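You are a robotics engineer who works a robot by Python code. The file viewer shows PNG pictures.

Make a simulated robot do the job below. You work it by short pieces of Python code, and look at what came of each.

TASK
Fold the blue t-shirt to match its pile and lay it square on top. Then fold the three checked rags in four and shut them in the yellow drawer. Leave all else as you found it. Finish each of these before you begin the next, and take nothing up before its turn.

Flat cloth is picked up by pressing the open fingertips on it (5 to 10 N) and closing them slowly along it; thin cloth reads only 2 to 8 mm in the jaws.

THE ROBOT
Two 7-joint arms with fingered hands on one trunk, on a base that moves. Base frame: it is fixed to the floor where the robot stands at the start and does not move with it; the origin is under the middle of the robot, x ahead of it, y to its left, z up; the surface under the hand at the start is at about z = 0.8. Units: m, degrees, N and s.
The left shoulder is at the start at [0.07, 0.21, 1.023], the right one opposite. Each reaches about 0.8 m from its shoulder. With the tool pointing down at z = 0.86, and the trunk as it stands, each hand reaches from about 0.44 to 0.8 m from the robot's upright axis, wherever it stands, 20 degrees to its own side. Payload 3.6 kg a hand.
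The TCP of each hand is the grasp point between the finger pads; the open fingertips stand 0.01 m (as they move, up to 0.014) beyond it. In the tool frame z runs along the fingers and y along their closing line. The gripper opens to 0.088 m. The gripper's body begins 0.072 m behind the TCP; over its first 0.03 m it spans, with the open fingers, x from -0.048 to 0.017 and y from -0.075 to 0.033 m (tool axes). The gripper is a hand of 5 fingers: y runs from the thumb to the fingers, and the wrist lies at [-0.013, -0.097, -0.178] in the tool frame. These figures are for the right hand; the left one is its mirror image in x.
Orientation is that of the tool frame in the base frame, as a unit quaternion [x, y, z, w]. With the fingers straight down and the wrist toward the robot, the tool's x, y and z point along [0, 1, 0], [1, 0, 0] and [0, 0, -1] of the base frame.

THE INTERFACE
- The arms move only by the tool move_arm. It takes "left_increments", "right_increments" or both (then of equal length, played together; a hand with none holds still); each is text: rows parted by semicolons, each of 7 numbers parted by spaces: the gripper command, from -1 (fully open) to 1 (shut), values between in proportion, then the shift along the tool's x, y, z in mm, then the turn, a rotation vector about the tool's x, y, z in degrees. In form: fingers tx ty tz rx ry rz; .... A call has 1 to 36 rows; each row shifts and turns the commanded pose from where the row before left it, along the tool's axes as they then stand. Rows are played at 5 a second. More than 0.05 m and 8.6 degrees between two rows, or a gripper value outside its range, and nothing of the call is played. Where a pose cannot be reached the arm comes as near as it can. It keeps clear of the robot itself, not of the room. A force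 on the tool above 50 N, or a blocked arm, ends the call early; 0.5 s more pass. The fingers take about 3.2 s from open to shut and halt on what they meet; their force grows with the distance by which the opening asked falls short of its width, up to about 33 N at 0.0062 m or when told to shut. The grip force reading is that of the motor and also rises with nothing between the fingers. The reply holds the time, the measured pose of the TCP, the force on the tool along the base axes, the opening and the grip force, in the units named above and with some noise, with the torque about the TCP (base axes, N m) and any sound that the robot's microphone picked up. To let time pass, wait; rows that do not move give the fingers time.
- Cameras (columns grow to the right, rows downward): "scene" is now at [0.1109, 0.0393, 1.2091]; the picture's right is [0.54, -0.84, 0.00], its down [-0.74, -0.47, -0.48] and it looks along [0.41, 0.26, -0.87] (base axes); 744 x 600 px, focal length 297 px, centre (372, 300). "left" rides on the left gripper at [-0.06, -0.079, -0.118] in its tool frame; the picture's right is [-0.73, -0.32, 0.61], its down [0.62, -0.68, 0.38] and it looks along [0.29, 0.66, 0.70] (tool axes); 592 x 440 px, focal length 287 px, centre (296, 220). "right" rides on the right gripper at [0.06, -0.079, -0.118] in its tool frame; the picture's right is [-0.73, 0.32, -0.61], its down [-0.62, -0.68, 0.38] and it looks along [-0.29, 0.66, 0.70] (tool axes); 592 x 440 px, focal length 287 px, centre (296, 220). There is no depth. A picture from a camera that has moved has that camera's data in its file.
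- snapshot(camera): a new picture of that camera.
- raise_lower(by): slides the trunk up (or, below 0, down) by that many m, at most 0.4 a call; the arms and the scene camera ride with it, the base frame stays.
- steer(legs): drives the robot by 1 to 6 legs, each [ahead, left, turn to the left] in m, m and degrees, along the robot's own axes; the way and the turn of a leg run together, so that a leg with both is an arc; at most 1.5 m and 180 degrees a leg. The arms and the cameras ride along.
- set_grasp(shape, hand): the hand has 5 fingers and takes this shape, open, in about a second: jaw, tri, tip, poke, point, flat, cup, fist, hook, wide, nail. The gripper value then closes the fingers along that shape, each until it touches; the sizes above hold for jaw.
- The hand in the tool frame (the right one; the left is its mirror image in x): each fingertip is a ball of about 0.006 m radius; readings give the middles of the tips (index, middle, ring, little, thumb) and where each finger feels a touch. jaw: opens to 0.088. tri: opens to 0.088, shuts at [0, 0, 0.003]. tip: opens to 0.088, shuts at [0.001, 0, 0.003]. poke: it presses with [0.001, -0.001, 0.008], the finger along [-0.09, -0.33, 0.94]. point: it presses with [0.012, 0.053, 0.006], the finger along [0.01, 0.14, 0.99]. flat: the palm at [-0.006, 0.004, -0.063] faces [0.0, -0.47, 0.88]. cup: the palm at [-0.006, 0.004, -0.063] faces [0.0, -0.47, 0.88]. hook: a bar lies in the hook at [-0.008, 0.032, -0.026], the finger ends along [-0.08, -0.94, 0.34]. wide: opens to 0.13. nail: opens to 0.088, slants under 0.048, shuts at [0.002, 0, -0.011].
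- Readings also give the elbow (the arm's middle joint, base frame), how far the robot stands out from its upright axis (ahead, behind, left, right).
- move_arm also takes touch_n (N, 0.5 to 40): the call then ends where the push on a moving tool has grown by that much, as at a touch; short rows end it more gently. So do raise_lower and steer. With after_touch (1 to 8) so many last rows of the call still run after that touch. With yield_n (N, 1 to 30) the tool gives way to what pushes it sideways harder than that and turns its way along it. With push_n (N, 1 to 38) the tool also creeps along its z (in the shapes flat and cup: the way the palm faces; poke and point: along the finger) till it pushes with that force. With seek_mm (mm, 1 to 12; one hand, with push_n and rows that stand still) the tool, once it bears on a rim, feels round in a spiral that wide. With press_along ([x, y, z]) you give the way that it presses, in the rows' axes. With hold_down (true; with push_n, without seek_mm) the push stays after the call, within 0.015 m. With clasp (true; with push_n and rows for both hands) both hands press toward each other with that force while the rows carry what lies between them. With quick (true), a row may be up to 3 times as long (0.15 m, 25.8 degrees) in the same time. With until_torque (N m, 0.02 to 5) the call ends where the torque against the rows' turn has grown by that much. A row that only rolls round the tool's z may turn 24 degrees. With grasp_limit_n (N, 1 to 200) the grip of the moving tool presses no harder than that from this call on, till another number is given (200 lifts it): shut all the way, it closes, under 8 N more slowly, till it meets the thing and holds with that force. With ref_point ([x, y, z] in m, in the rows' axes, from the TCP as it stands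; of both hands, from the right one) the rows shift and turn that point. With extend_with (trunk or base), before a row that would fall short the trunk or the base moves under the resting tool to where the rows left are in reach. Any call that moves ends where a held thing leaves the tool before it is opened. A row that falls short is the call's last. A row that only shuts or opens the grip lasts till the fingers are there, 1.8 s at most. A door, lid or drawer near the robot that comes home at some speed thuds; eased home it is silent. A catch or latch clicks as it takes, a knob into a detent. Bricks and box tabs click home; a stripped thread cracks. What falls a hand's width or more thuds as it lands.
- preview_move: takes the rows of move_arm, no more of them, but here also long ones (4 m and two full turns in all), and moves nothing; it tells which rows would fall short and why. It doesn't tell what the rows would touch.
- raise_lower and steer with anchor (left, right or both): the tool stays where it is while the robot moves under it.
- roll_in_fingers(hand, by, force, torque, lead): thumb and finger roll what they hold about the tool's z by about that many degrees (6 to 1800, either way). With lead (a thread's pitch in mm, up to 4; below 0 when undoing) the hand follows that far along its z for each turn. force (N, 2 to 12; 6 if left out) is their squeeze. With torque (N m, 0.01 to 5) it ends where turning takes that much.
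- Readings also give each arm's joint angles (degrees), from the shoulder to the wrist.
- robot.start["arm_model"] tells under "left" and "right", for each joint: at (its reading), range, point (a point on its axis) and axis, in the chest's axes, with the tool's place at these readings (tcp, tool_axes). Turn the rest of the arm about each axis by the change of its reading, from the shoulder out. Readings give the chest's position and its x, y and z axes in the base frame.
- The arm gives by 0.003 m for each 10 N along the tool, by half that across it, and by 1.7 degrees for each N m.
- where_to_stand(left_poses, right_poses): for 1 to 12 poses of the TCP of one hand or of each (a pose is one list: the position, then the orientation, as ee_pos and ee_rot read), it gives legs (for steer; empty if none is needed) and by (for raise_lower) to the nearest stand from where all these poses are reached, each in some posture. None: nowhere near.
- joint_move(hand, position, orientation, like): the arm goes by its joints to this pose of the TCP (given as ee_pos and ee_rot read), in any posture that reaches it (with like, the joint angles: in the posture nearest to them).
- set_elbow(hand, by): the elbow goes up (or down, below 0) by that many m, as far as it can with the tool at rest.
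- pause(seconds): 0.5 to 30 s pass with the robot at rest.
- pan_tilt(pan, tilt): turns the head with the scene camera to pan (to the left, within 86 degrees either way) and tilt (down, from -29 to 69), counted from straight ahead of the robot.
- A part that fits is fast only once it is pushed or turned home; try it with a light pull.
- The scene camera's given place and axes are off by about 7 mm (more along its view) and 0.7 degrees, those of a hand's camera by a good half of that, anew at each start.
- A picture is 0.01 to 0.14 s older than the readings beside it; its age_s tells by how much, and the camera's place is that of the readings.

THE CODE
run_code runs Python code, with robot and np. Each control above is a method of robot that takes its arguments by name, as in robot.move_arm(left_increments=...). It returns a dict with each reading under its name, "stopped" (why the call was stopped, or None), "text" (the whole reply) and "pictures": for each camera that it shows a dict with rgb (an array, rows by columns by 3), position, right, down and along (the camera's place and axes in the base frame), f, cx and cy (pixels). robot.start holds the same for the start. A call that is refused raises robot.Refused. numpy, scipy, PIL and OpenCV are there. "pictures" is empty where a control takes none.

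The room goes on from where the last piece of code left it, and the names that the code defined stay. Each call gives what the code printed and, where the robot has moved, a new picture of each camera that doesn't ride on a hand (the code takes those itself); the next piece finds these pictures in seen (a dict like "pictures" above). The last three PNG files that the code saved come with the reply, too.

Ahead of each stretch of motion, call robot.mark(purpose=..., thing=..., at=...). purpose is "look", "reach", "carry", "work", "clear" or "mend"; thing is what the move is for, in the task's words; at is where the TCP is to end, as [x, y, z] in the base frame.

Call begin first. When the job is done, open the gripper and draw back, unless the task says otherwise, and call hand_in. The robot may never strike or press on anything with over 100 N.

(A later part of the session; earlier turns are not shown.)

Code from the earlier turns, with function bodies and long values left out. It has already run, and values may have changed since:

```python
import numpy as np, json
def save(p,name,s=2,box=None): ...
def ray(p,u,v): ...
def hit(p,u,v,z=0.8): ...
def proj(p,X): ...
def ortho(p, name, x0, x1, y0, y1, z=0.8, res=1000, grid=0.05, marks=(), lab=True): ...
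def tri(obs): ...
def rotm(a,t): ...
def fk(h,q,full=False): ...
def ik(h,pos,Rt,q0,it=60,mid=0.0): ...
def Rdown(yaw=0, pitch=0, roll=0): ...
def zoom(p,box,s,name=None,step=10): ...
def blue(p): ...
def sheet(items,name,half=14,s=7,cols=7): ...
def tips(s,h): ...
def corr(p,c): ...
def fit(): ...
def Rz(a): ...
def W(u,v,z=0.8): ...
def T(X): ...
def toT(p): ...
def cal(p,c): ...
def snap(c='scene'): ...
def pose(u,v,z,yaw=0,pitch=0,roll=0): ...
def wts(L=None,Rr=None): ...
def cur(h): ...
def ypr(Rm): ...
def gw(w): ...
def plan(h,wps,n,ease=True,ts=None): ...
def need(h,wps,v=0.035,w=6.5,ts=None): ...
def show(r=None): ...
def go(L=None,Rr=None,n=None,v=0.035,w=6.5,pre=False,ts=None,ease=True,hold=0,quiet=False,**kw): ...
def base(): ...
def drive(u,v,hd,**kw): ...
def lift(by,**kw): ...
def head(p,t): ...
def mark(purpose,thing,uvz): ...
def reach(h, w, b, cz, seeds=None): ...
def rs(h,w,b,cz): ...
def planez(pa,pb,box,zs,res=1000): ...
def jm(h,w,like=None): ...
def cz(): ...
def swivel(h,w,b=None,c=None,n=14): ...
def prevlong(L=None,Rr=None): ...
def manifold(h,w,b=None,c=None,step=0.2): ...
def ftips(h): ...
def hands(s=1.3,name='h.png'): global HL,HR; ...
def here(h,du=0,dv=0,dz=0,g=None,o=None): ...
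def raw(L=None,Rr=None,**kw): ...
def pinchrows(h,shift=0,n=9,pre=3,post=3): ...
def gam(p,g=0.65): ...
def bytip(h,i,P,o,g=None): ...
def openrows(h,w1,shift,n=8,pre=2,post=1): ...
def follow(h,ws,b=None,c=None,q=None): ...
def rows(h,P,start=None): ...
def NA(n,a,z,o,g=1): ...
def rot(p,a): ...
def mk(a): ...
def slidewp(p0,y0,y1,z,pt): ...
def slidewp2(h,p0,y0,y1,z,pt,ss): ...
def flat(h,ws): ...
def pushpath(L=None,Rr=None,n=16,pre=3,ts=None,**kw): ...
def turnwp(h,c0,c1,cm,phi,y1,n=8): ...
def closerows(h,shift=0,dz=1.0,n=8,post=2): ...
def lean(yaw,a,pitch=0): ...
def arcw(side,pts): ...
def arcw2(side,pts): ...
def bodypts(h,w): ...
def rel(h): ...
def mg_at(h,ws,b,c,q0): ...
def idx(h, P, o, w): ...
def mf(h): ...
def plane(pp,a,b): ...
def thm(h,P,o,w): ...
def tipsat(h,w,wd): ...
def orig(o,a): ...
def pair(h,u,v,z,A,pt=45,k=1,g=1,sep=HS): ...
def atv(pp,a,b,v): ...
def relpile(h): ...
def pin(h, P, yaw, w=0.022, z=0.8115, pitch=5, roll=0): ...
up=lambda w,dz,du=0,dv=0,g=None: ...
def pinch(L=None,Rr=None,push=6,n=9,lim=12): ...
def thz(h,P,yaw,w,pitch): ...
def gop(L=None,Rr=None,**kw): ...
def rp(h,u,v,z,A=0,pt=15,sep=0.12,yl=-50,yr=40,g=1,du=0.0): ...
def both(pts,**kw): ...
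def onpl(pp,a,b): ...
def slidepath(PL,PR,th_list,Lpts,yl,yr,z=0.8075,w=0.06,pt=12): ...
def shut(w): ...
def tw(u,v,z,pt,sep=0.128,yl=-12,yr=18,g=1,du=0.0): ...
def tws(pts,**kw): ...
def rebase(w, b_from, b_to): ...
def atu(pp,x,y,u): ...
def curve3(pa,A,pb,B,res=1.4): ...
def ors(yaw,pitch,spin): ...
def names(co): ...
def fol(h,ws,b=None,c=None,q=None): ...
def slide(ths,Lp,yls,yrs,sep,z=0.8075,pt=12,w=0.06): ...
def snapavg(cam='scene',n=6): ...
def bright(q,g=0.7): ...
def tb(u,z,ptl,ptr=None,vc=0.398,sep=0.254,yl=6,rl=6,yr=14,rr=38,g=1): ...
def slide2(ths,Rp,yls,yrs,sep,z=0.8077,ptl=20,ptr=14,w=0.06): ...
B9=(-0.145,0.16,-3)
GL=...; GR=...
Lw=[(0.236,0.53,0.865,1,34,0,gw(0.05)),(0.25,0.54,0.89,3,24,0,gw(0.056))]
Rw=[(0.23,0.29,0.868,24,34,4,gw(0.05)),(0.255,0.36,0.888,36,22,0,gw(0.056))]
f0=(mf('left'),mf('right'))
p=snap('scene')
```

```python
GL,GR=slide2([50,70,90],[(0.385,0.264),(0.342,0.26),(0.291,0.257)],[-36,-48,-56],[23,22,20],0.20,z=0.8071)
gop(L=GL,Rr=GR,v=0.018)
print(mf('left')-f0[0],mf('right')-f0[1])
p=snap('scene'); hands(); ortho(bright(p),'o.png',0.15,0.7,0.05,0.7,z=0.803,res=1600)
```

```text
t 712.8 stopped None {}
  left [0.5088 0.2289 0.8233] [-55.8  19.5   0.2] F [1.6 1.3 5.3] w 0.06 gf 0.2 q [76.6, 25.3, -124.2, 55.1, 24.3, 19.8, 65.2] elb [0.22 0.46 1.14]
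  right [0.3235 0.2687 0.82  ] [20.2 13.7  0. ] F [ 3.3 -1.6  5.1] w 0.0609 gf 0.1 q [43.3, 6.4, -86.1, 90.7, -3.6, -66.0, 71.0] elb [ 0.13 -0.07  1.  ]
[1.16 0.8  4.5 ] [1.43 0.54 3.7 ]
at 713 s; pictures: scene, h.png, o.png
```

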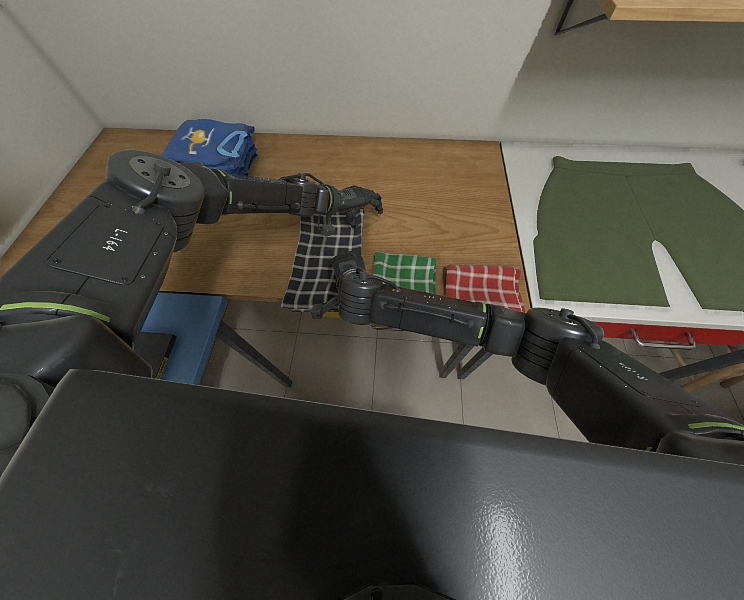

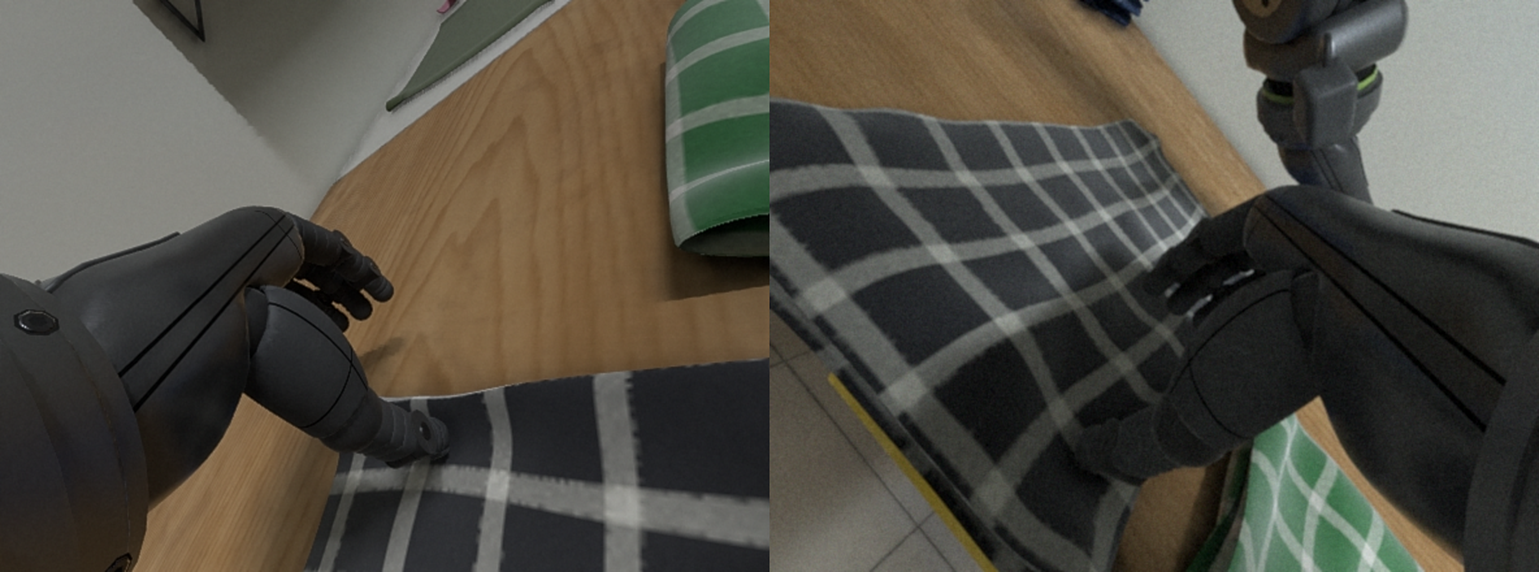

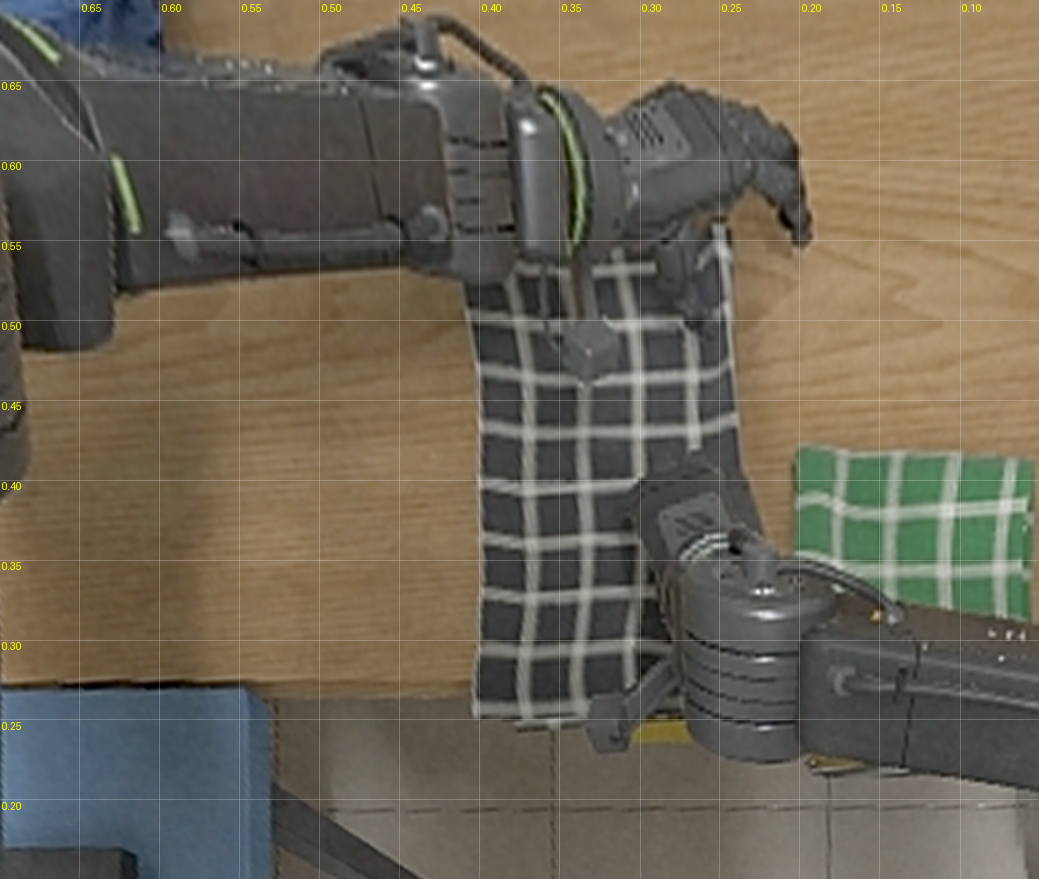

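```python
oL=(-12,68,0); oR=(18,68,0)
Rw=[(0.315,0.266,0.845,20,18,0,gw(0.056)),(0.25,0.255,0.835,19,48,0,gw(0.052)),thm('right',(0.218,0.243,0.764),oR,0.052)]
Lw=[(0.502,0.24,0.86,-54,22,0,gw(0.056)),(0.32,0.35,0.87,-32,46,0,gw(0.052)),thm('left',(0.220,0.376,0.764),oL,0.052)]
fol('left',Lw); fol('right',Rw)
r=gop(L=Lw,Rr=Rw,v=0.035,pre=True)
```

```text
left [0.502, 0.24, 0.86, -54.0, 22.0, 0.0] [  74   34 -109   63   -5   17   85] err 0.000 mg 37 elb [0.2  0.49 1.14] wr [0.42 0.37 0.99] pin 0.30
   left [0.32, 0.35, 0.87, -32.0, 46.0, 0.0] [-19  44 -11 110 -26   7  61] err 0.000 mg 33 elb [-0.1   0.57  1.  ] wr [0.16 0.46 0.92] pin 0.17
   left [0.229, 0.374, 0.795, -12.0, 68.0, 0.0] [-32   7   6  89 -10  49  18] err 0.000 mg 29 elb [-0.2   0.41  0.95] wr [0.03 0.43 0.77] pin 0.30
right [0.315, 0.266, 0.845, 20.0, 18.0, 0.0] [ 31   5 -72  95 -14 -66  58] err 0.000 mg 15 elb [ 0.08 -0.07  0.96] wr [0.18 0.2  0.98]
   right [0.25, 0.255, 0.835, 19.0, 48.0, 0.0] [  4   9 -69  96 -77 -46  87] err 0.000 mg 31 elb [-0.06 -0.08  0.92] wr [0.07 0.18 0.88]
   right [0.227, 0.246, 0.795, 18.0, 68.0, 0.0] [   7    6  -78   70 -113  -65  126] err 0.000 mg 16 elb [-0.05 -0.07  0.92] wr [0.04 0.17 0.77]
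18 rows: every row is in reach
left fingertips at the last pose, as now bent (base frame): [[0.174, 0.406, 0.825], [0.174, 0.42, 0.824], [0.173, 0.434, 0.826], [0.162, 0.446, 0.831], [0.147, 0.412, 0.758]]
right fingertips at the last pose, as now bent (base frame): [[0.189, 0.296, 0.825], [0.196, 0.283, 0.826], [0.201, 0.269, 0.826], [0.197, 0.255, 0.833], [0.166, 0.278, 0.758]]
at 713 s; pictures: scene
```

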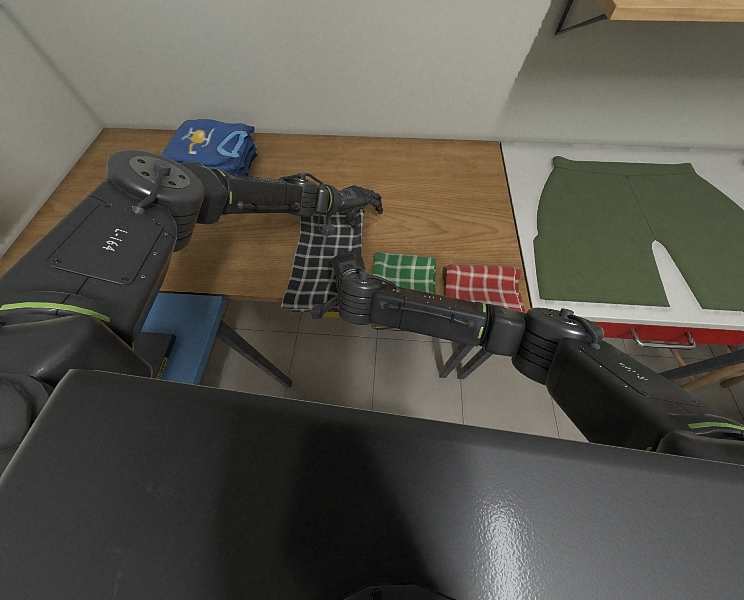

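```python
Rw=[(0.315,0.266,0.845,20,18,0,gw(0.056)),(0.245,0.255,0.84,19,48,0,gw(0.052)),thm('right',(0.218,0.243,0.764),oR,0.052)]
Lw=[(0.502,0.24,0.86,-54,22,0,gw(0.056)),(0.34,0.335,0.878,-34,42,0,gw(0.052)),(0.245,0.37,0.848,-18,60,0,gw(0.052)),thm('left',(0.219,0.376,0.764),oL,0.052)]
for h,ws in (('left',Lw),('right',Rw)):
    P=plan(h,ws,22); T4=np.array([w[:3]+Rdown(*w[3:6])@np.array([0,-0.032,0.003]) for w in P]); print(h,np.round(T4[-9:,[0,2]],3).tolist())
mark('reach','black checked rag',Lw[-1][:3])
gop(L=Lw,Rr=Rw,n=22)
p=snapavg('scene'); hands(); ortho(bright(p),'o.png',0.15,0.62,0.1,0.55,z=0.804,res=2000)
```

```text
left [[0.28, 0.846], [0.262, 0.839], [0.247, 0.832], [0.237, 0.824], [0.23, 0.815], [0.225, 0.803], [0.222, 0.789], [0.22, 0.776], [0.219, 0.764]]
right [[0.226, 0.813], [0.223, 0.809], [0.221, 0.802], [0.22, 0.795], [0.219, 0.788], [0.218, 0.781], [0.218, 0.774], [0.218, 0.769], [0.218, 0.764]]
t 718.7 stopped None {}
  left [0.2299 0.3754 0.7931] [-11.1  68.4  -1.1] F [0.4 1.8 2.9] w 0.0522 gf 0.0 q [-32.3, 13.0, -1.1, 89.0, 2.8, 49.5, 8.7] elb [-0.19  0.44  0.95]
  right [0.227  0.2465 0.794 ] [17.6 68.5  0.3] F [ 2.8 -3.1  1.5] w 0.0537 gf 0.1 q [12.4, 7.6, -87.9, 70.6, -104.1, -71.7, 124.7] elb [-0.02 -0.07  0.92]
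at 719 s; pictures: scene, h.png, o.png
```

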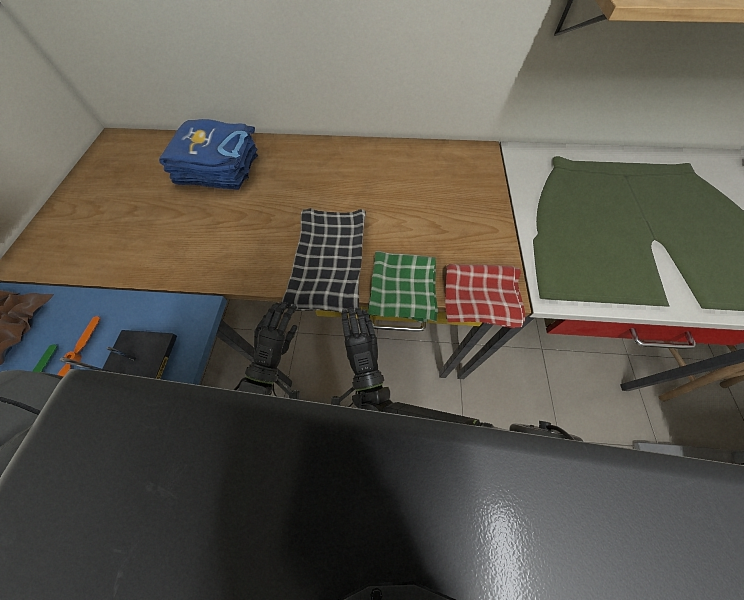

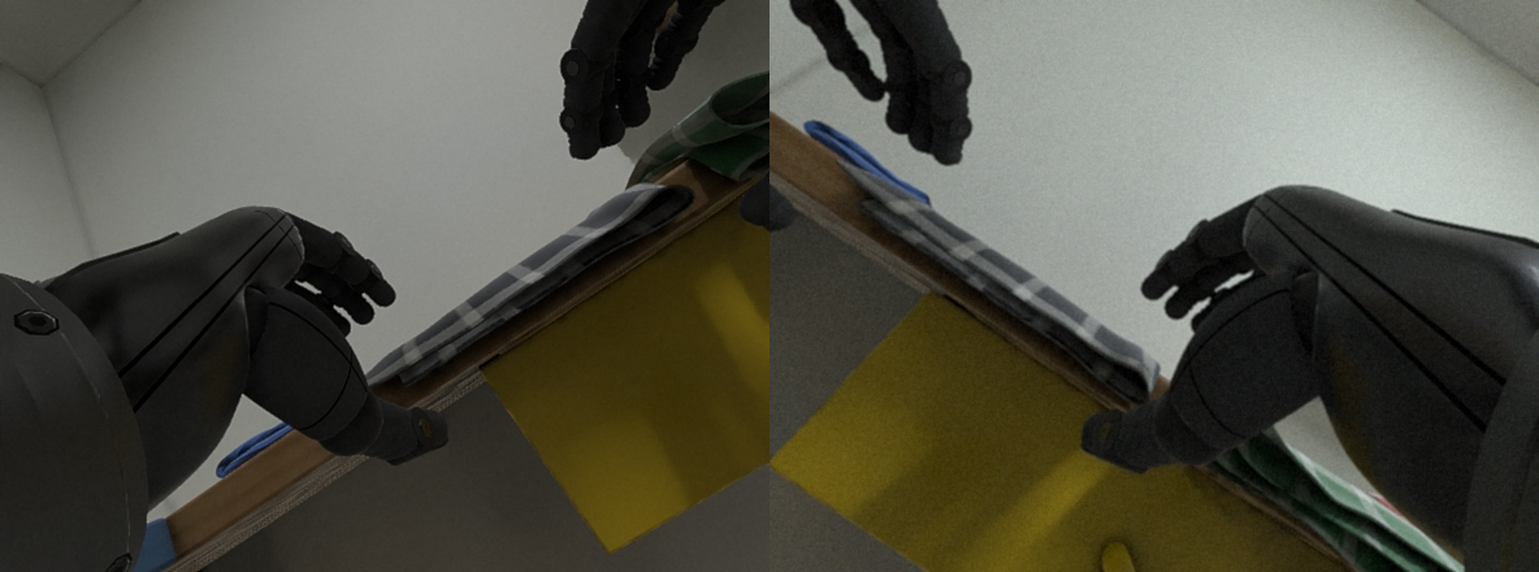

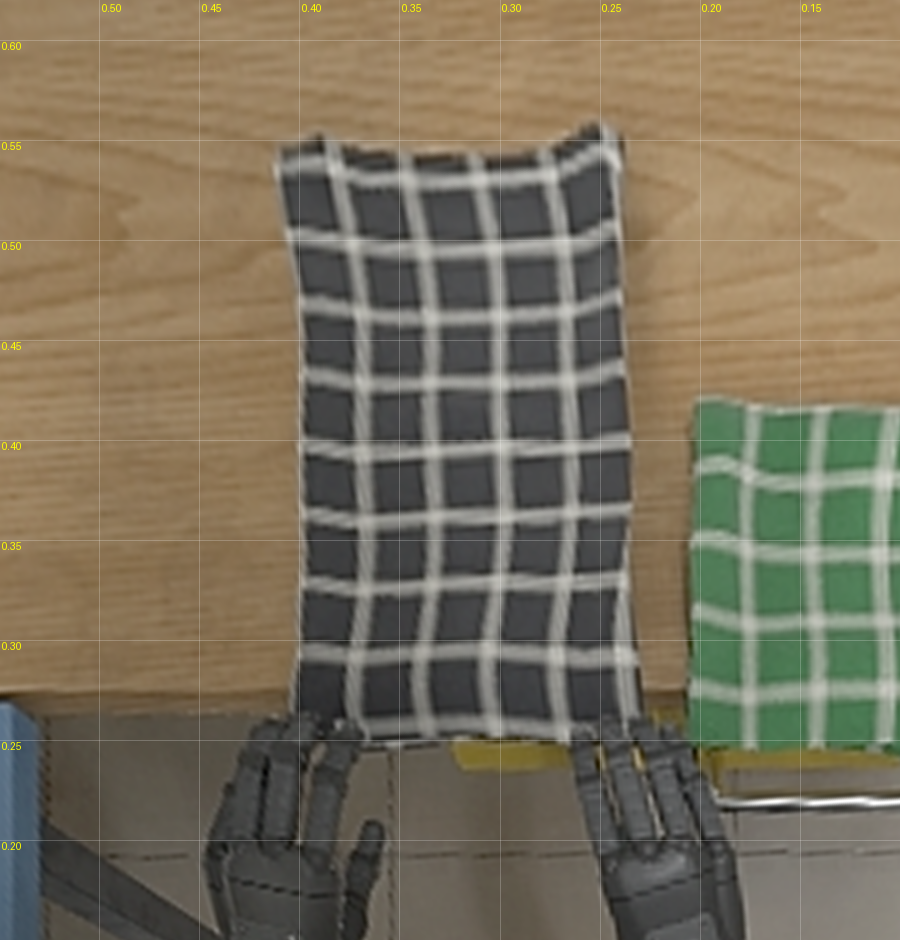

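```python
pl=bright(snapavg('left')); pr=bright(snapavg('right'))
zoom(pl,(270,110,560,330),4,'zl.png'); zoom(pr,(30,110,320,330),4,'zr.png')
print('lower left',tri([(pl,310,294),(pr,70,160)]))
print('fold',tri([(pl,533,150),(pr,297,300)]))
```

```text
lower left (array([0.24707113, 0.38192881, 0.78113101]), [array([2.7, 3.8]), array([ 3.1, -3.7])])
fold (array([0.26230159, 0.22794171, 0.78474145]), [array([-2.1, -2.4]), array([-1.7,  2.4])])
at 719 s; pictures: zl.png, zr.png
```

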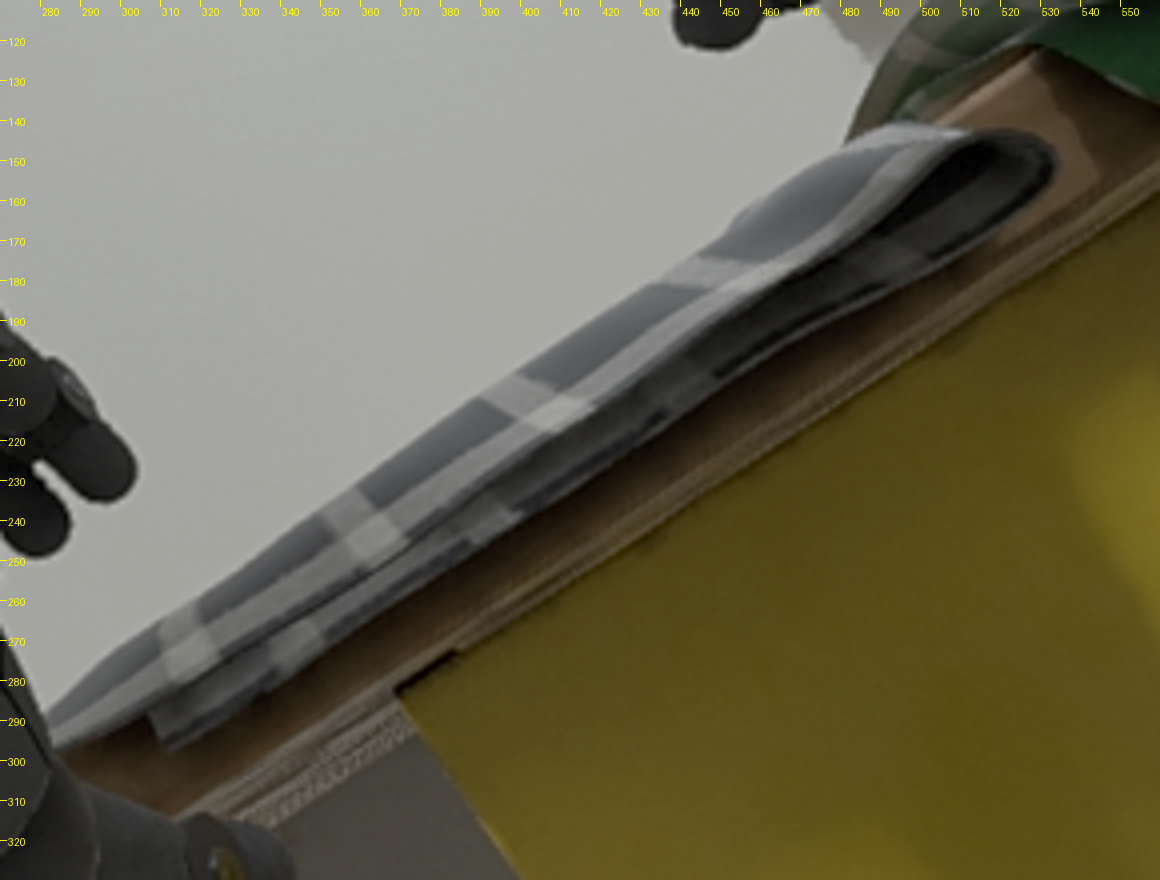

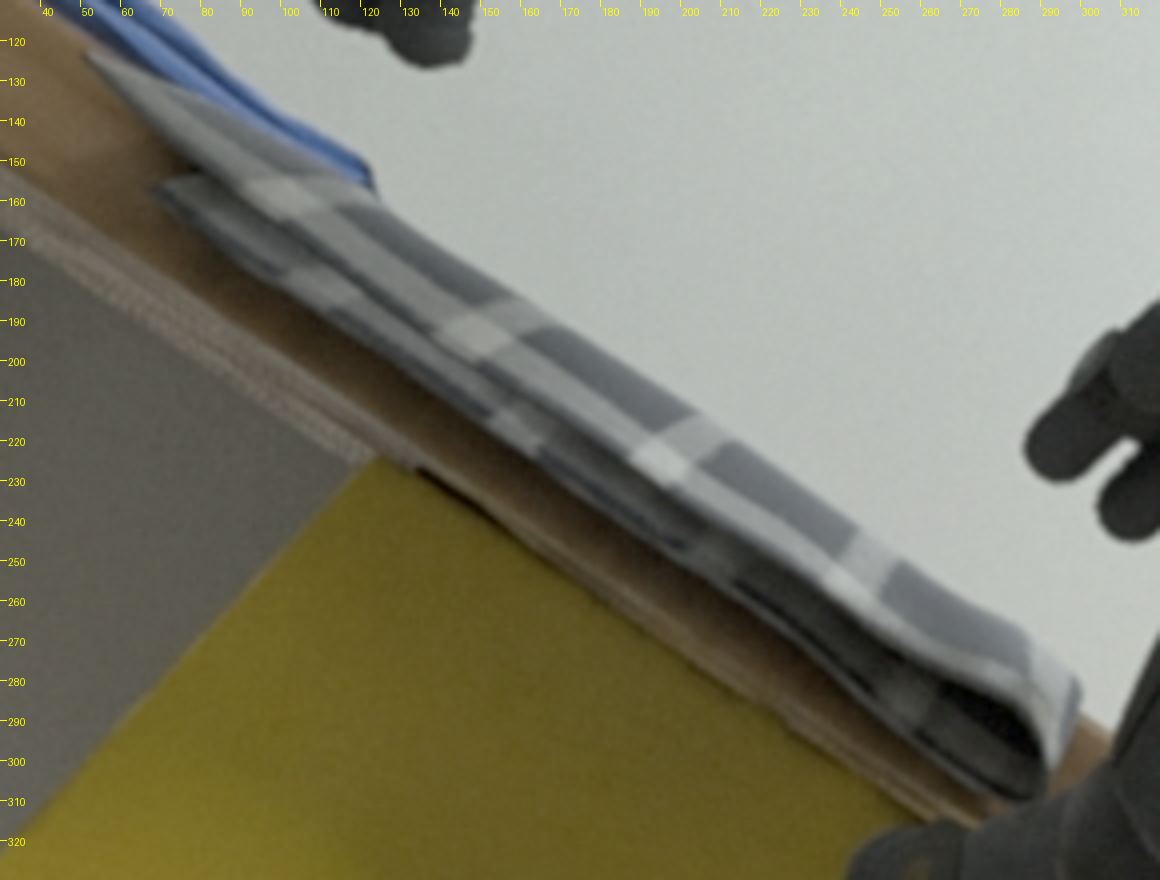

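```python
oL=(-10,68,0); oR=(18,68,0)
Lw=[thm('left',(0.255,0.368,0.764),oL,0.052),thm('left',(0.265,0.366,0.769),oL,0.048),thm('left',(0.264,0.366,0.788),oL,0.032)]
Rw=[thm('right',(0.256,0.246,0.764),oR,0.052),thm('right',(0.2665,0.248,0.768),oR,0.05),thm('right',(0.2655,0.248,0.787),oR,0.032)]
gop(L=Lw,Rr=Rw,n=12,ts=[0.4,0.62,1.0])
hands(); print(ftips('left')[4],ftips('right')[4])
```

```text
t 721.6 stopped None {}
  left [0.2693 0.3652 0.8108] [-11.1  68.    1. ] F [0.5 1.8 2.8] w 0.0327 gf 0.0 q [-28.3, 12.8, -2.8, 92.1, 6.3, 42.0, 4.0] elb [-0.17  0.44  0.94]
  right [0.2706 0.2494 0.8077] [18.4 67.8 -0.5] F [ 2.5 -2.8  1.2] w 0.0315 gf 0.0 q [14.3, 6.6, -82.0, 70.7, -104.0, -64.8, 124.6] elb [-0.01 -0.07  0.92]
[0.26283804 0.36690012 0.78954146] [0.26571977 0.24815371 0.78825201]
at 722 s; pictures: scene, h.png
```

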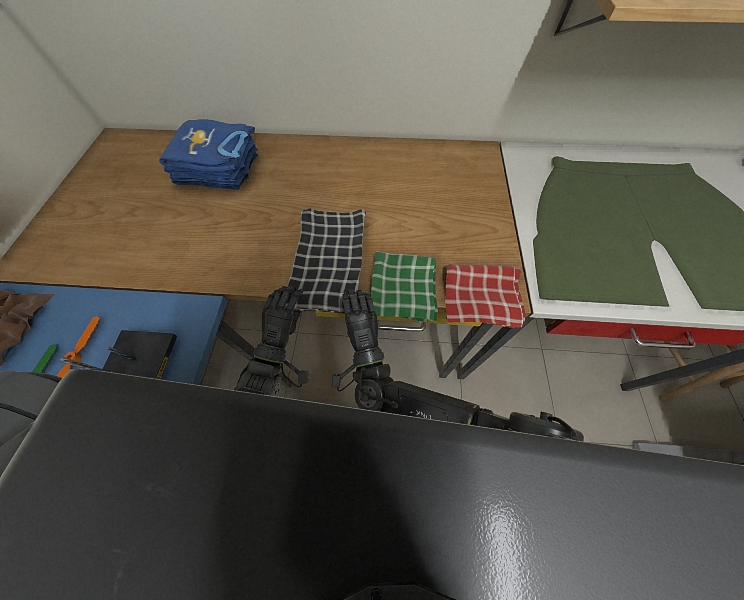

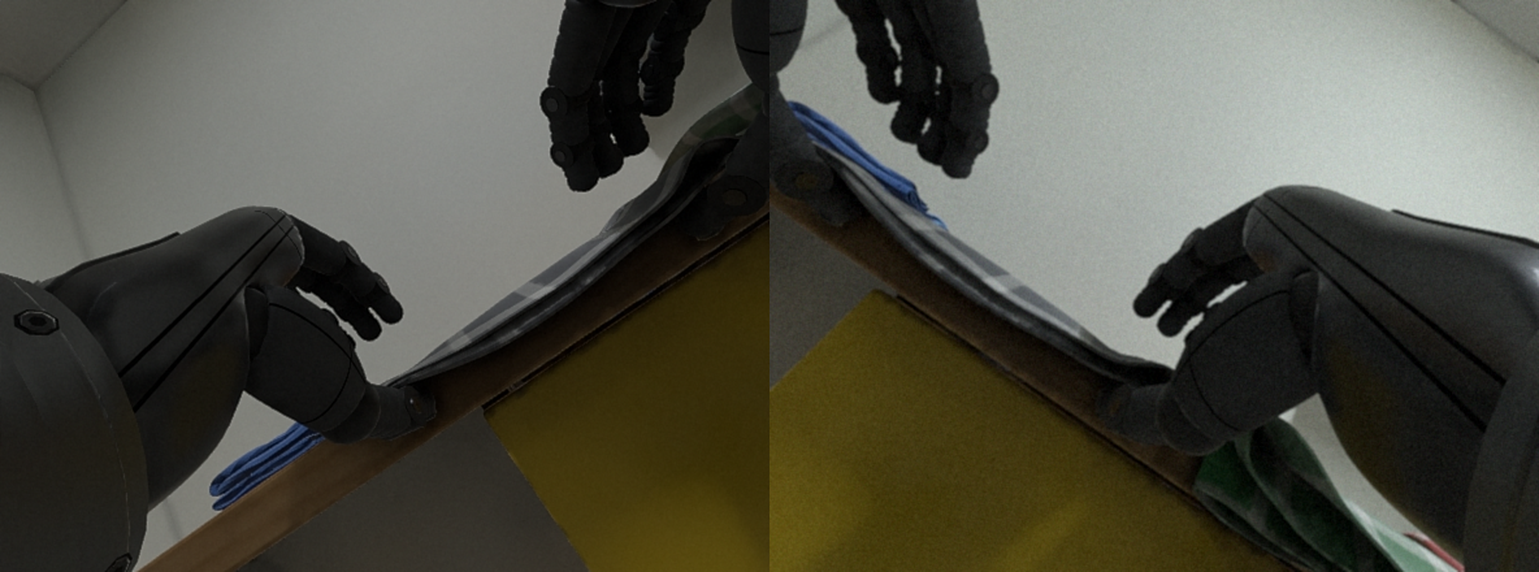

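```python
Lw=[shut(thm('left',(0.2645,0.366,0.800),oL,0.002))]
Rw=[shut(thm('right',(0.2655,0.248,0.799),oR,0.002))]
gop(L=Lw,Rr=Rw,n=8,hold=2,ease=False,grasp_limit_n=14)
hands()
kw=dict(sep=0.118,yl=-14,yr=22); VC=0.312
B10=(-0.28,0.2,5)
Ls,Rs=tws([(0.228,VC,1.058,42),(0.29,VC,1.057,42),(0.345,VC,1.04,42),(0.398,VC,0.985,42),(0.437,VC,0.895,42),(0.35,VC,0.88,40),(0.27,VC,0.82,34),(0.22,VC,0.83,45)],**kw)
fol('left',Ls,b=B10,c=1.222); fol('right',Rs,b=B10,c=1.222)
b0=base(); l,r=tw(0.235,VC,1.105,42,**kw); l,r=rebase(l,b0,B10),rebase(r,b0,B10); print(np.round(l,3),np.round(r,3))
Ll=[(0.29,0.362,0.87,-12,60,0,1),(0.345,0.33,0.99,-16,50,0,1),l]; Rl=[(0.287,0.245,0.87,18,60,0,1),(0.334,0.213,0.99,16,50,0,1),r]
fol('left',Ll); fol('right',Rl); rr=go(L=Ll,Rr=Rl,v=0.03,pre=True,quiet=True)
```

```text
t 724.4 stopped None {}
  left [0.2647 0.3654 0.8092] [-9.6 68.1 -0.3] F [1.  1.5 4.6] w 0.0 gf 13.9 q [-28.9, 12.4, -2.7, 92.0, 6.5, 42.8, 4.0] elb [-0.18  0.44  0.95]
  right [0.2655 0.2479 0.8067] [17.4 67.9  0.6] F [ 3.  -2.9  1.5] w 0.0036 gf 14.4 q [13.8, 7.0, -82.2, 71.1, -104.3, -65.3, 125.0] elb [-0.01 -0.07  0.92]
left [0.228, 0.371, 1.058, -14.0, 42.0, 0.0] [ 11  26 -16 133  13 -55  19] err 0.000 mg 11 elb [-0.16  0.55  0.95] wr [0.05 0.43 1.13] pin 0.24
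   left [0.29, 0.371, 1.057, -14.0, 42.0, 0.0] [ 23  28 -23 119  14 -49  23] err 0.000 mg 24 elb [-0.11  0.56  0.98] wr [0.11 0.43 1.12] pin 0.21
   left [0.345, 0.371, 1.04, -14.0, 42.0, 0.0] [ 30  26 -28 105  15 -42  23] err 0.000 mg 38 elb [-0.08  0.55  0.99] wr [0.16 0.43 1.11] pin 0.19
   left [0.398, 0.371, 0.985, -14.0, 42.0, 0.0] [ 35  23 -33  86  14 -28  22] err 0.000 mg 45 elb [-0.05  0.53  1.  ] wr [0.22 0.43 1.05] pin 0.19
   left [0.437, 0.371, 0.895, -14.0, 42.0, 0.0] [ 40  15 -38  58  13  -7  21] err 0.000 mg 38 elb [-0.03  0.5   1.01] wr [0.25 0.43 0.96] pin 0.20
   left [0.35, 0.371, 0.88, -14.0, 40.0, 0.0] [ 22  21 -30  84   6 -18  23] err 0.000 mg 43 elb [-0.11  0.52  0.96] wr [0.17 0.43 0.95] pin 0.20
   left [0.27, 0.371, 0.82, -14.0, 34.0, 0.0] [  8  23 -28  94   1 -20  25] err 0.000 mg 46 elb [-0.17  0.53  0.94] wr [0.1  0.43 0.91] pin 0.22
   left [0.22, 0.371, 0.83, -14.0, 45.0, 0.0] [ -7  19 -19 100 -11  -6  27] err 0.000 mg 42 elb [-0.25  0.51  0.93] wr [0.03 0.43 0.89] pin 0.25
right [0.228, 0.253, 1.058, 22.0, 42.0, 0.0] [ 24  13 -44 127 -15 -67  36] err 0.000 mg 13 elb [-0.05 -0.04  0.95] wr [0.06 0.17 1.13]
   right [0.29, 0.253, 1.057, 22.0, 42.0, 0.0] [ 31  14 -41 115 -10 -60  37] err 0.000 mg 21 elb [-0.02 -0.04  0.97] wr [0.12 0.17 1.12]
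   right [0.345, 0.253, 1.04, 22.0, 42.0, 0.0] [ 37  15 -43 102  -7 -51  41] err 0.000 mg 29 elb [ 0.01 -0.05  1.  ] wr [0.17 0.17 1.11]
   right [0.398, 0.253, 0.985, 22.0, 42.0, 0.0] [ 41  13 -47  83 -11 -37  48] err 0.000 mg 36 elb [ 0.02 -0.04  1.01] wr [0.23 0.17 1.05]
   right [0.437, 0.253, 0.895, 22.0, 42.0, 0.0] [ 41   5 -43  56 -31 -16  63] err 0.000 mg 27 elb [0.02 0.01 1.  ] wr [0.26 0.17 0.96]
   right [0.35, 0.253, 0.88, 22.0, 40.0, 0.0] [ 30  14 -50  81 -29 -31  63] err 0.000 mg 36 elb [-0.02 -0.04  0.97] wr [0.18 0.17 0.95]
   right [0.27, 0.253, 0.82, 22.0, 34.0, 0.0] [ 19  16 -52  89 -33 -36  64] err 0.000 mg 38 elb [-0.07 -0.05  0.94] wr [0.11 0.17 0.91]
   right [0.22, 0.253, 0.83, 22.0, 45.0, 0.0] [  6  15 -48  95 -63 -31  80] err 0.000 mg 37 elb [-0.14 -0.06  0.92] wr [0.04 0.17 0.89]
[  0.388   0.25    1.105 -22.2    42.      0.      1.   ] [ 0.371  0.133  1.105 13.8   42.     0.     1.   ]
left [0.29, 0.362, 0.87, -12.0, 60.0, 0.0] [-30  18  -1 111  11  18   4] err 0.000 mg 33 elb [-0.18  0.46  0.96] wr [0.09 0.42 0.87] pin 0.26
   left [0.345, 0.33, 0.99, -16.0, 50.0, 0.0] [-16  24  -1 132  14 -26  10] err 0.000 mg 12 elb [-0.11  0.48  0.94] wr [0.16 0.4  1.03] pin 0.24
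   left [0.388, 0.25, 1.105, -22.2, 42.0, 0.0] [ 23  34 -22 134  16 -61  30] err 0.000 mg 10 elb [0.07 0.51 0.99] wr [0.22 0.33 1.17] pin 0.17
right [0.287, 0.245, 0.87, 18.0, 60.0, 0.0] [  9  10 -69  92 -91 -48 101] err 0.000 mg 32 elb [-0.03 -0.09  0.92] wr [0.1  0.17 0.88]
   right [0.334, 0.213, 0.99, 16.0, 50.0, 0.0] [ 13   7 -55 116 -44 -50  52] err 0.000 mg 28 elb [-0.01 -0.08  0.93] wr [0.15 0.15 1.03]
   right [0.371, 0.133, 1.105, 13.8, 42.0, 0.0] [ 27   6 -37 128 -11 -73  26] err 0.000 mg 7 elb [ 0.07 -0.08  0.96] wr [0.19 0.08 1.17]
16 rows: every row is in reach
left fingertips at the last pose, as now bent (base frame): [[0.339, 0.309, 1.105], [0.343, 0.324, 1.104], [0.339, 0.34, 1.105], [0.337, 0.353, 1.114], [0.333, 0.317, 1.098]]
right fingertips at the last pose, as now bent (base frame): [[0.342, 0.207, 1.109], [0.349, 0.194, 1.109], [0.349, 0.177, 1.107], [0.349, 0.164, 1.116], [0.335, 0.199, 1.102]]
at 725 s; pictures: scene, h.png
```

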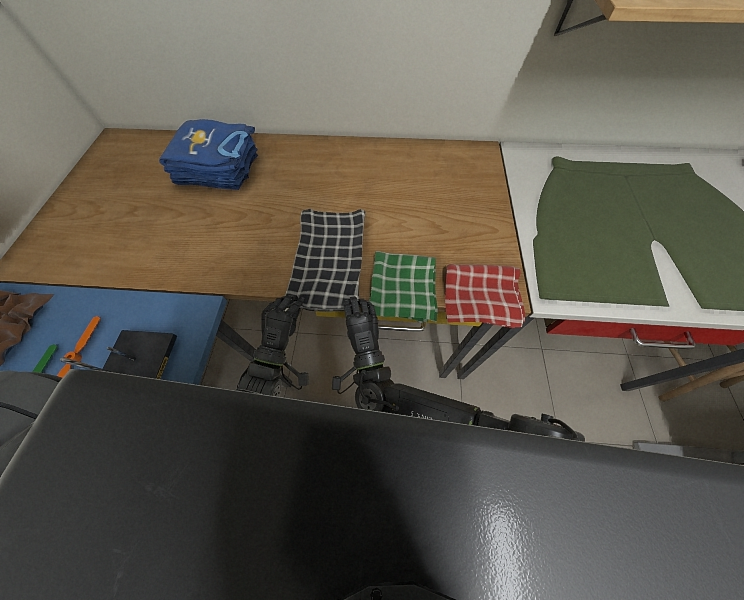

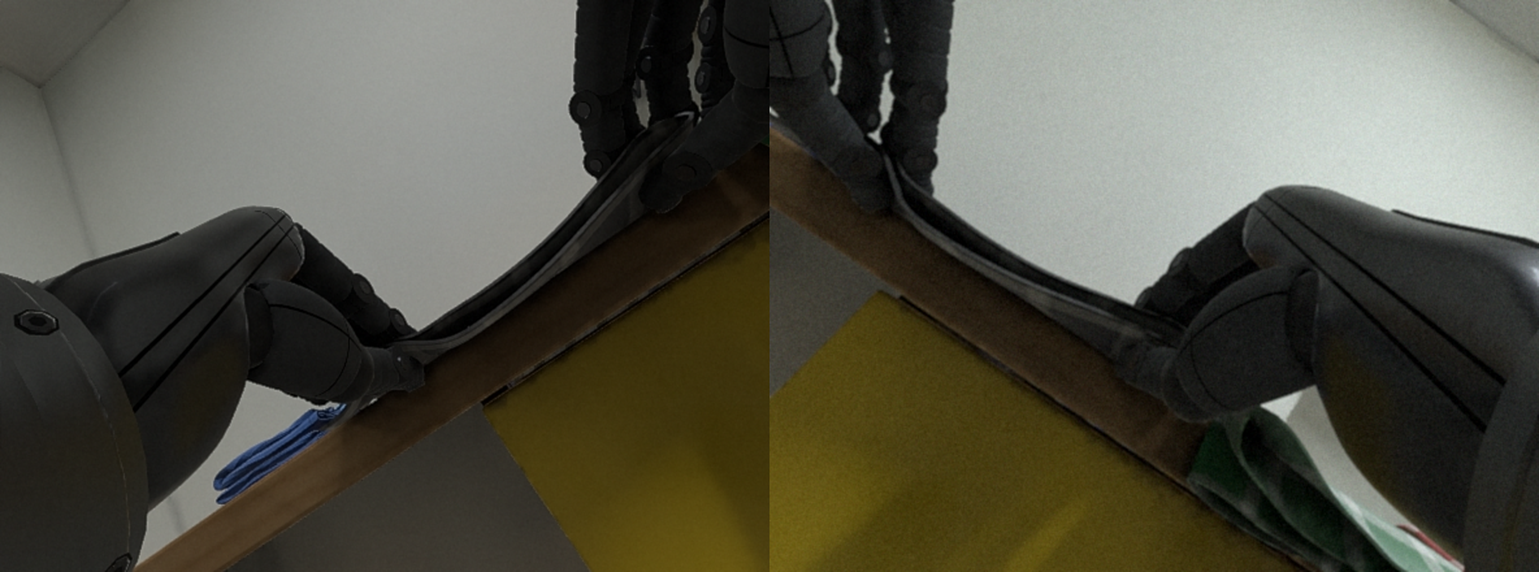

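```python
B10=(-0.27,0.16,-2)
fol('left',Ls,b=B10,c=1.222); fol('right',Rs,b=B10,c=1.222)
b0=base(); l,r=tw(0.235,VC,1.11,42,sep=0.118,yl=-14,yr=26); l,r=rebase(l,b0,B10),rebase(r,b0,B10); print(np.round(l,3),np.round(r,3))
Ll=[(0.29,0.366,0.87,-11,60,0,1),(0.335,0.361,0.99,-13,50,0,1),l]; Rl=[(0.29,0.248,0.87,21,60,0,1),(0.334,0.243,0.99,24,50,0,1),r]
mark('work','black checked rag',l[:3])
gop(L=Ll,Rr=Rl,v=0.028)
mark('carry','black checked rag',(0.235,0.371,1.11))
drive(*B10)
head(8,60)
robot.pause(seconds=1.0)
show()
p=snapavg('scene'); pb=bright(p); zoom(pb,(230,100,480,320),4,'z.png'); hands()
```

```text
left [0.228, 0.371, 1.058, -14.0, 42.0, 0.0] [ -4  37   2 138  21 -49  22] err 0.000 mg 5 elb [-0.18  0.55  0.98] wr [0.05 0.43 1.13] pin 0.25
   left [0.29, 0.371, 1.057, -14.0, 42.0, 0.0] [  9  40  -8 126  21 -46  24] err 0.000 mg 18 elb [-0.12  0.56  0.99] wr [0.11 0.43 1.12] pin 0.21
   left [0.345, 0.371, 1.04, -14.0, 42.0, 0.0] [ 19  38 -15 113  21 -40  23] err 0.000 mg 31 elb [-0.08  0.55  1.  ] wr [0.16 0.43 1.11] pin 0.20
   left [0.398, 0.371, 0.985, -14.0, 42.0, 0.0] [ 25  34 -21  94  21 -28  19] err 0.000 mg 49 elb [-0.06  0.52  1.  ] wr [0.22 0.43 1.05] pin 0.20
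   left [0.437, 0.371, 0.895, -14.0, 42.0, 0.0] [ 30  28 -30  70  22  -9  15] err 0.000 mg 51 elb [-0.03  0.49  1.  ] wr [0.25 0.43 0.96] pin 0.21
   left [0.35, 0.371, 0.88, -14.0, 40.0, 0.0] [ 11  30 -18  92  15 -17  17] err 0.000 mg 51 elb [-0.11  0.51  0.96] wr [0.17 0.43 0.95] pin 0.21
   left [0.27, 0.371, 0.82, -14.0, 34.0, 0.0] [ -4  29 -15 100  10 -18  18] err 0.000 mg 44 elb [-0.18  0.51  0.95] wr [0.1  0.43 0.91] pin 0.23
   left [0.22, 0.371, 0.83, -14.0, 45.0, 0.0] [-17  24  -7 105   3  -2  18] err 0.000 mg 39 elb [-0.25  0.49  0.95] wr [0.03 0.43 0.89] pin 0.26
right [0.228, 0.253, 1.058, 22.0, 42.0, 0.0] [ 28   2 -53 118 -20 -66  37] err 0.000 mg 14 elb [-0.05 -0.05  0.96] wr [0.06 0.17 1.13]
   right [0.29, 0.253, 1.057, 22.0, 42.0, 0.0] [ 39   4 -54 106 -13 -60  44] err 0.000 mg 21 elb [-0.   -0.06  0.99] wr [0.12 0.17 1.12]
   right [0.345, 0.253, 1.04, 22.0, 42.0, 0.0] [ 47   6 -58  92 -11 -51  52] err 0.000 mg 28 elb [ 0.03 -0.07  1.02] wr [0.17 0.17 1.11]
   right [0.398, 0.253, 0.985, 22.0, 42.0, 0.0] [ 51   3 -63  72 -16 -37  62] err 0.000 mg 26 elb [ 0.04 -0.05  1.04] wr [0.23 0.17 1.05]
   right [0.437, 0.253, 0.895, 22.0, 42.0, 0.0] [ 50  -9 -58  37 -53 -16  93] err 0.000 mg 13 elb [0.03 0.01 1.04] wr [0.26 0.17 0.96]
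   right [0.35, 0.253, 0.88, 22.0, 40.0, 0.0] [ 40   4 -66  70 -34 -34  76] err 0.000 mg 26 elb [-0.   -0.05  0.99] wr [0.18 0.17 0.95]
   right [0.27, 0.253, 0.82, 22.0, 34.0, 0.0] [ 29   7 -67  79 -35 -40  72] err 0.000 mg 29 elb [-0.05 -0.07  0.96] wr [0.11 0.17 0.91]
   right [0.22, 0.253, 0.83, 22.0, 45.0, 0.0] [ 16   8 -64  86 -63 -37  85] err 0.000 mg 31 elb [-0.11 -0.08  0.93] wr [0.04 0.17 0.89]
[  0.363   0.355   1.11  -15.2    42.      0.      1.   ] [ 0.361  0.237  1.11  24.8   42.     0.     1.   ]
t 729.2 stopped None {}
  left [0.3643 0.3546 1.1107] [-15.3  41.9   0.2] F [0.3 0.1 1.6] w 0.0 gf 14.0 q [6.7, 34.5, 3.6, 141.9, 26.4, -63.0, 19.2] elb [0.01 0.54 0.98]
  right [0.3592 0.2368 1.1106] [25.1 42.3 -0.3] F [ 1.5 -1.6  1.9] w 0.0033 gf 13.8 q [44.6, 9.3, -58.0, 121.9, -6.4, -73.1, 45.4] elb [ 0.14 -0.09  1.01]
base [-0.261  0.166 -2.2  ] None [0.52, 0.27, 0.46, 0.31]
t 732.2 stopped None {}
  left [0.2386 0.372  1.1108] [-14.2  41.9   0.2] F [-0.1  0.2  1.5] w 0.0 gf 14.3 q [6.7, 34.5, 3.6, 141.9, 26.4, -63.0, 19.2] elb [-0.12  0.55  0.98]
  right [0.2352 0.2541 1.1108] [26.2 42.3 -0.2] F [ 1.7 -1.9  1.7] w 0.0033 gf 13.9 q [44.6, 9.2, -58.1, 122.0, -6.5, -73.3, 45.4] elb [ 0.02 -0.08  1.01]
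at 735 s; pictures: scene, z.png, h.png
```

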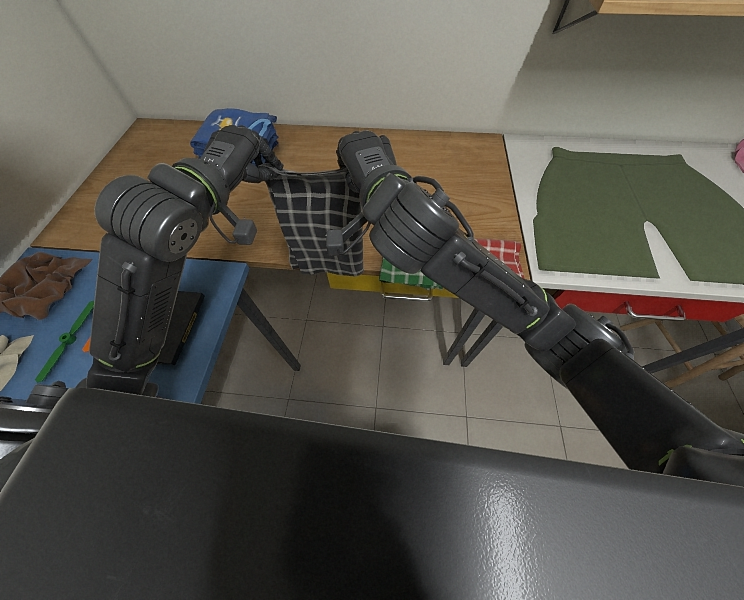

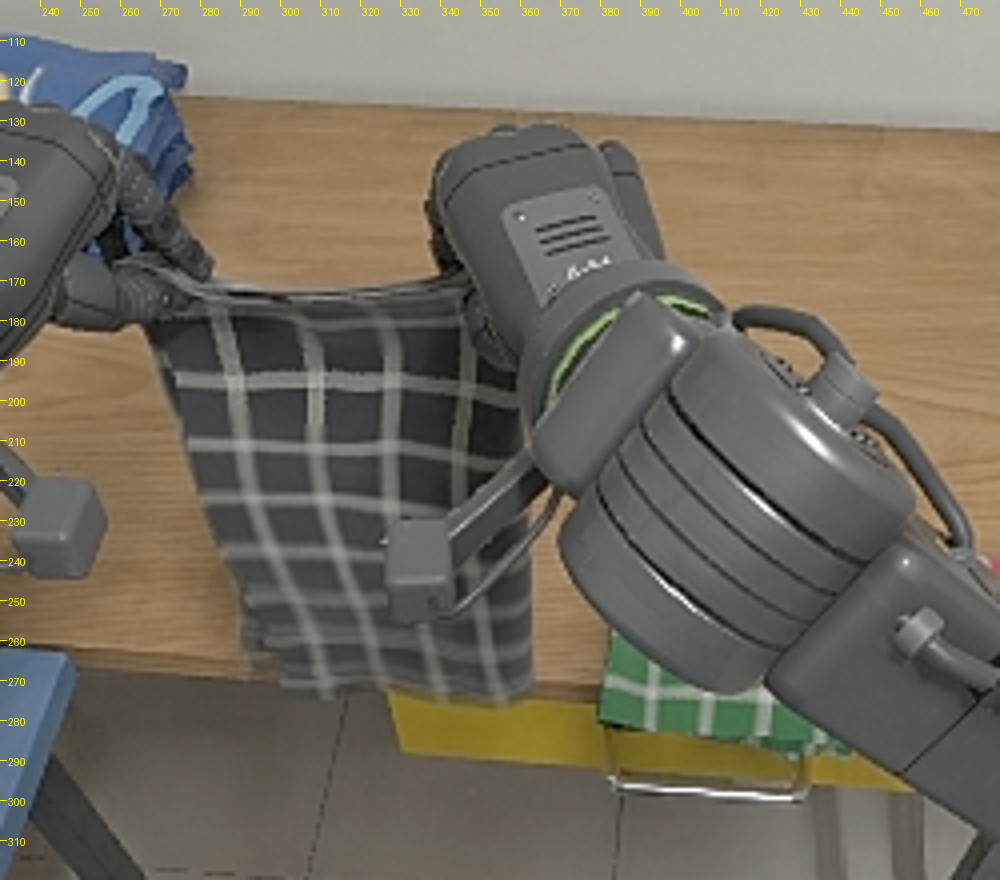

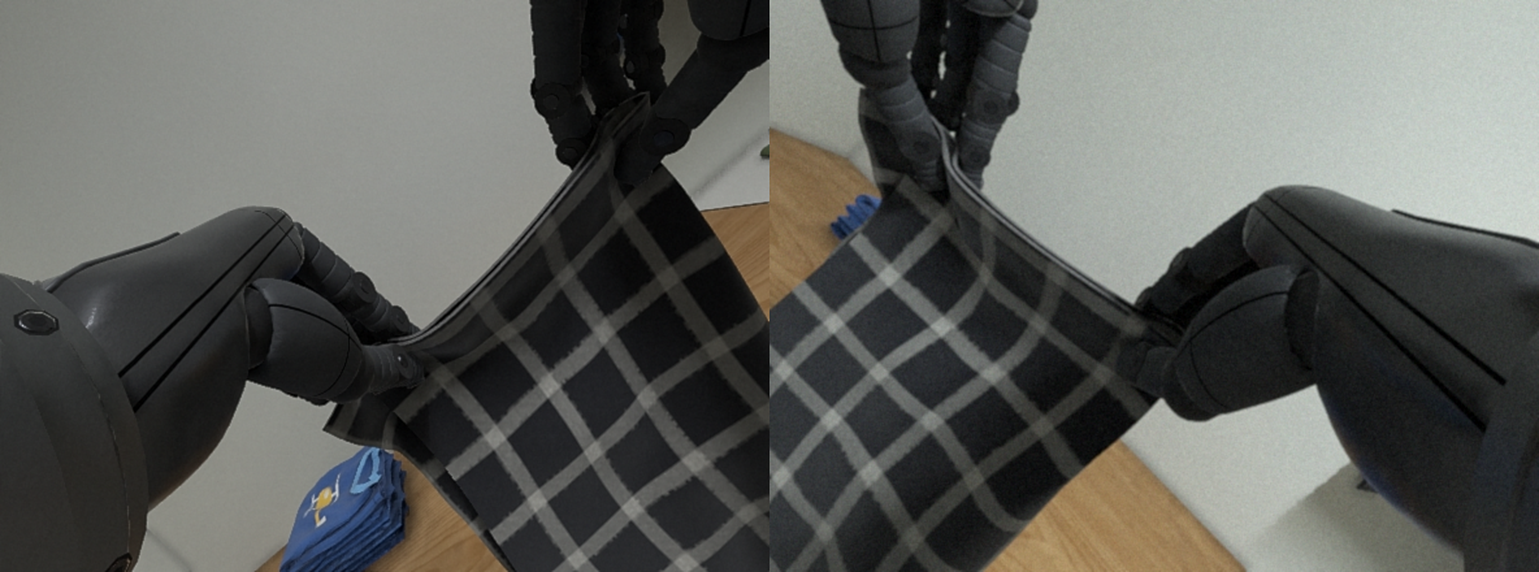

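```python
kw=dict(sep=0.119,yl=-14,yr=24); VC=0.312
Ls,Rs=tws([(0.229,VC,1.061,42),(0.29,VC,1.059,42),(0.345,VC,1.042,42),(0.398,VC,0.987,42),(0.437,VC,0.895,42)],**kw)
mark('work','black checked rag',Ls[-1][:3])
gop(L=Ls[:1],Rr=Rs[:1],v=0.016)
gop(L=Ls[1:],Rr=Rs[1:],v=0.018)
p=snapavg('scene'); hands(); ortho(bright(p),'o.png',0.18,0.58,0.1,0.55,z=0.804,res=2200)
```

```text
t 737.2 stopped None {}
  left [0.2292 0.3717 1.0611] [-14.1  41.9   0.1] F [ 0.7 -1.   1.7] w 0.0 gf 13.9 q [-4.1, 31.7, 3.9, 140.9, 22.1, -52.9, 16.2] elb [-0.17  0.53  0.96]
  right [0.229  0.2525 1.0612] [24.4 42.2 -0.4] F [ 2.  -1.5  2. ] w 0.0033 gf 14.6 q [37.8, 10.7, -61.4, 120.7, -15.3, -69.3, 48.6] elb [-0.   -0.09  0.99]
t 743.3 stopped None {}
  left [0.4364 0.3705 0.8957] [-14.1  41.9   0.1] F [0.5 0.  1.6] w 0.0 gf 14.1 q [25.5, 24.8, -21.3, 74.9, 29.7, -13.3, 0.7] elb [-0.04  0.49  0.98]
  right [0.4367 0.2529 0.8943] [23.8 41.8  0.3] F [ 1.5 -1.6  2.1] w 0.0033 gf 14.0 q [45.8, -6.1, -52.1, 45.9, -41.3, -14.1, 75.3] elb [ 0.03 -0.    1.02]
at 743 s; pictures: scene, h.png, o.png
```

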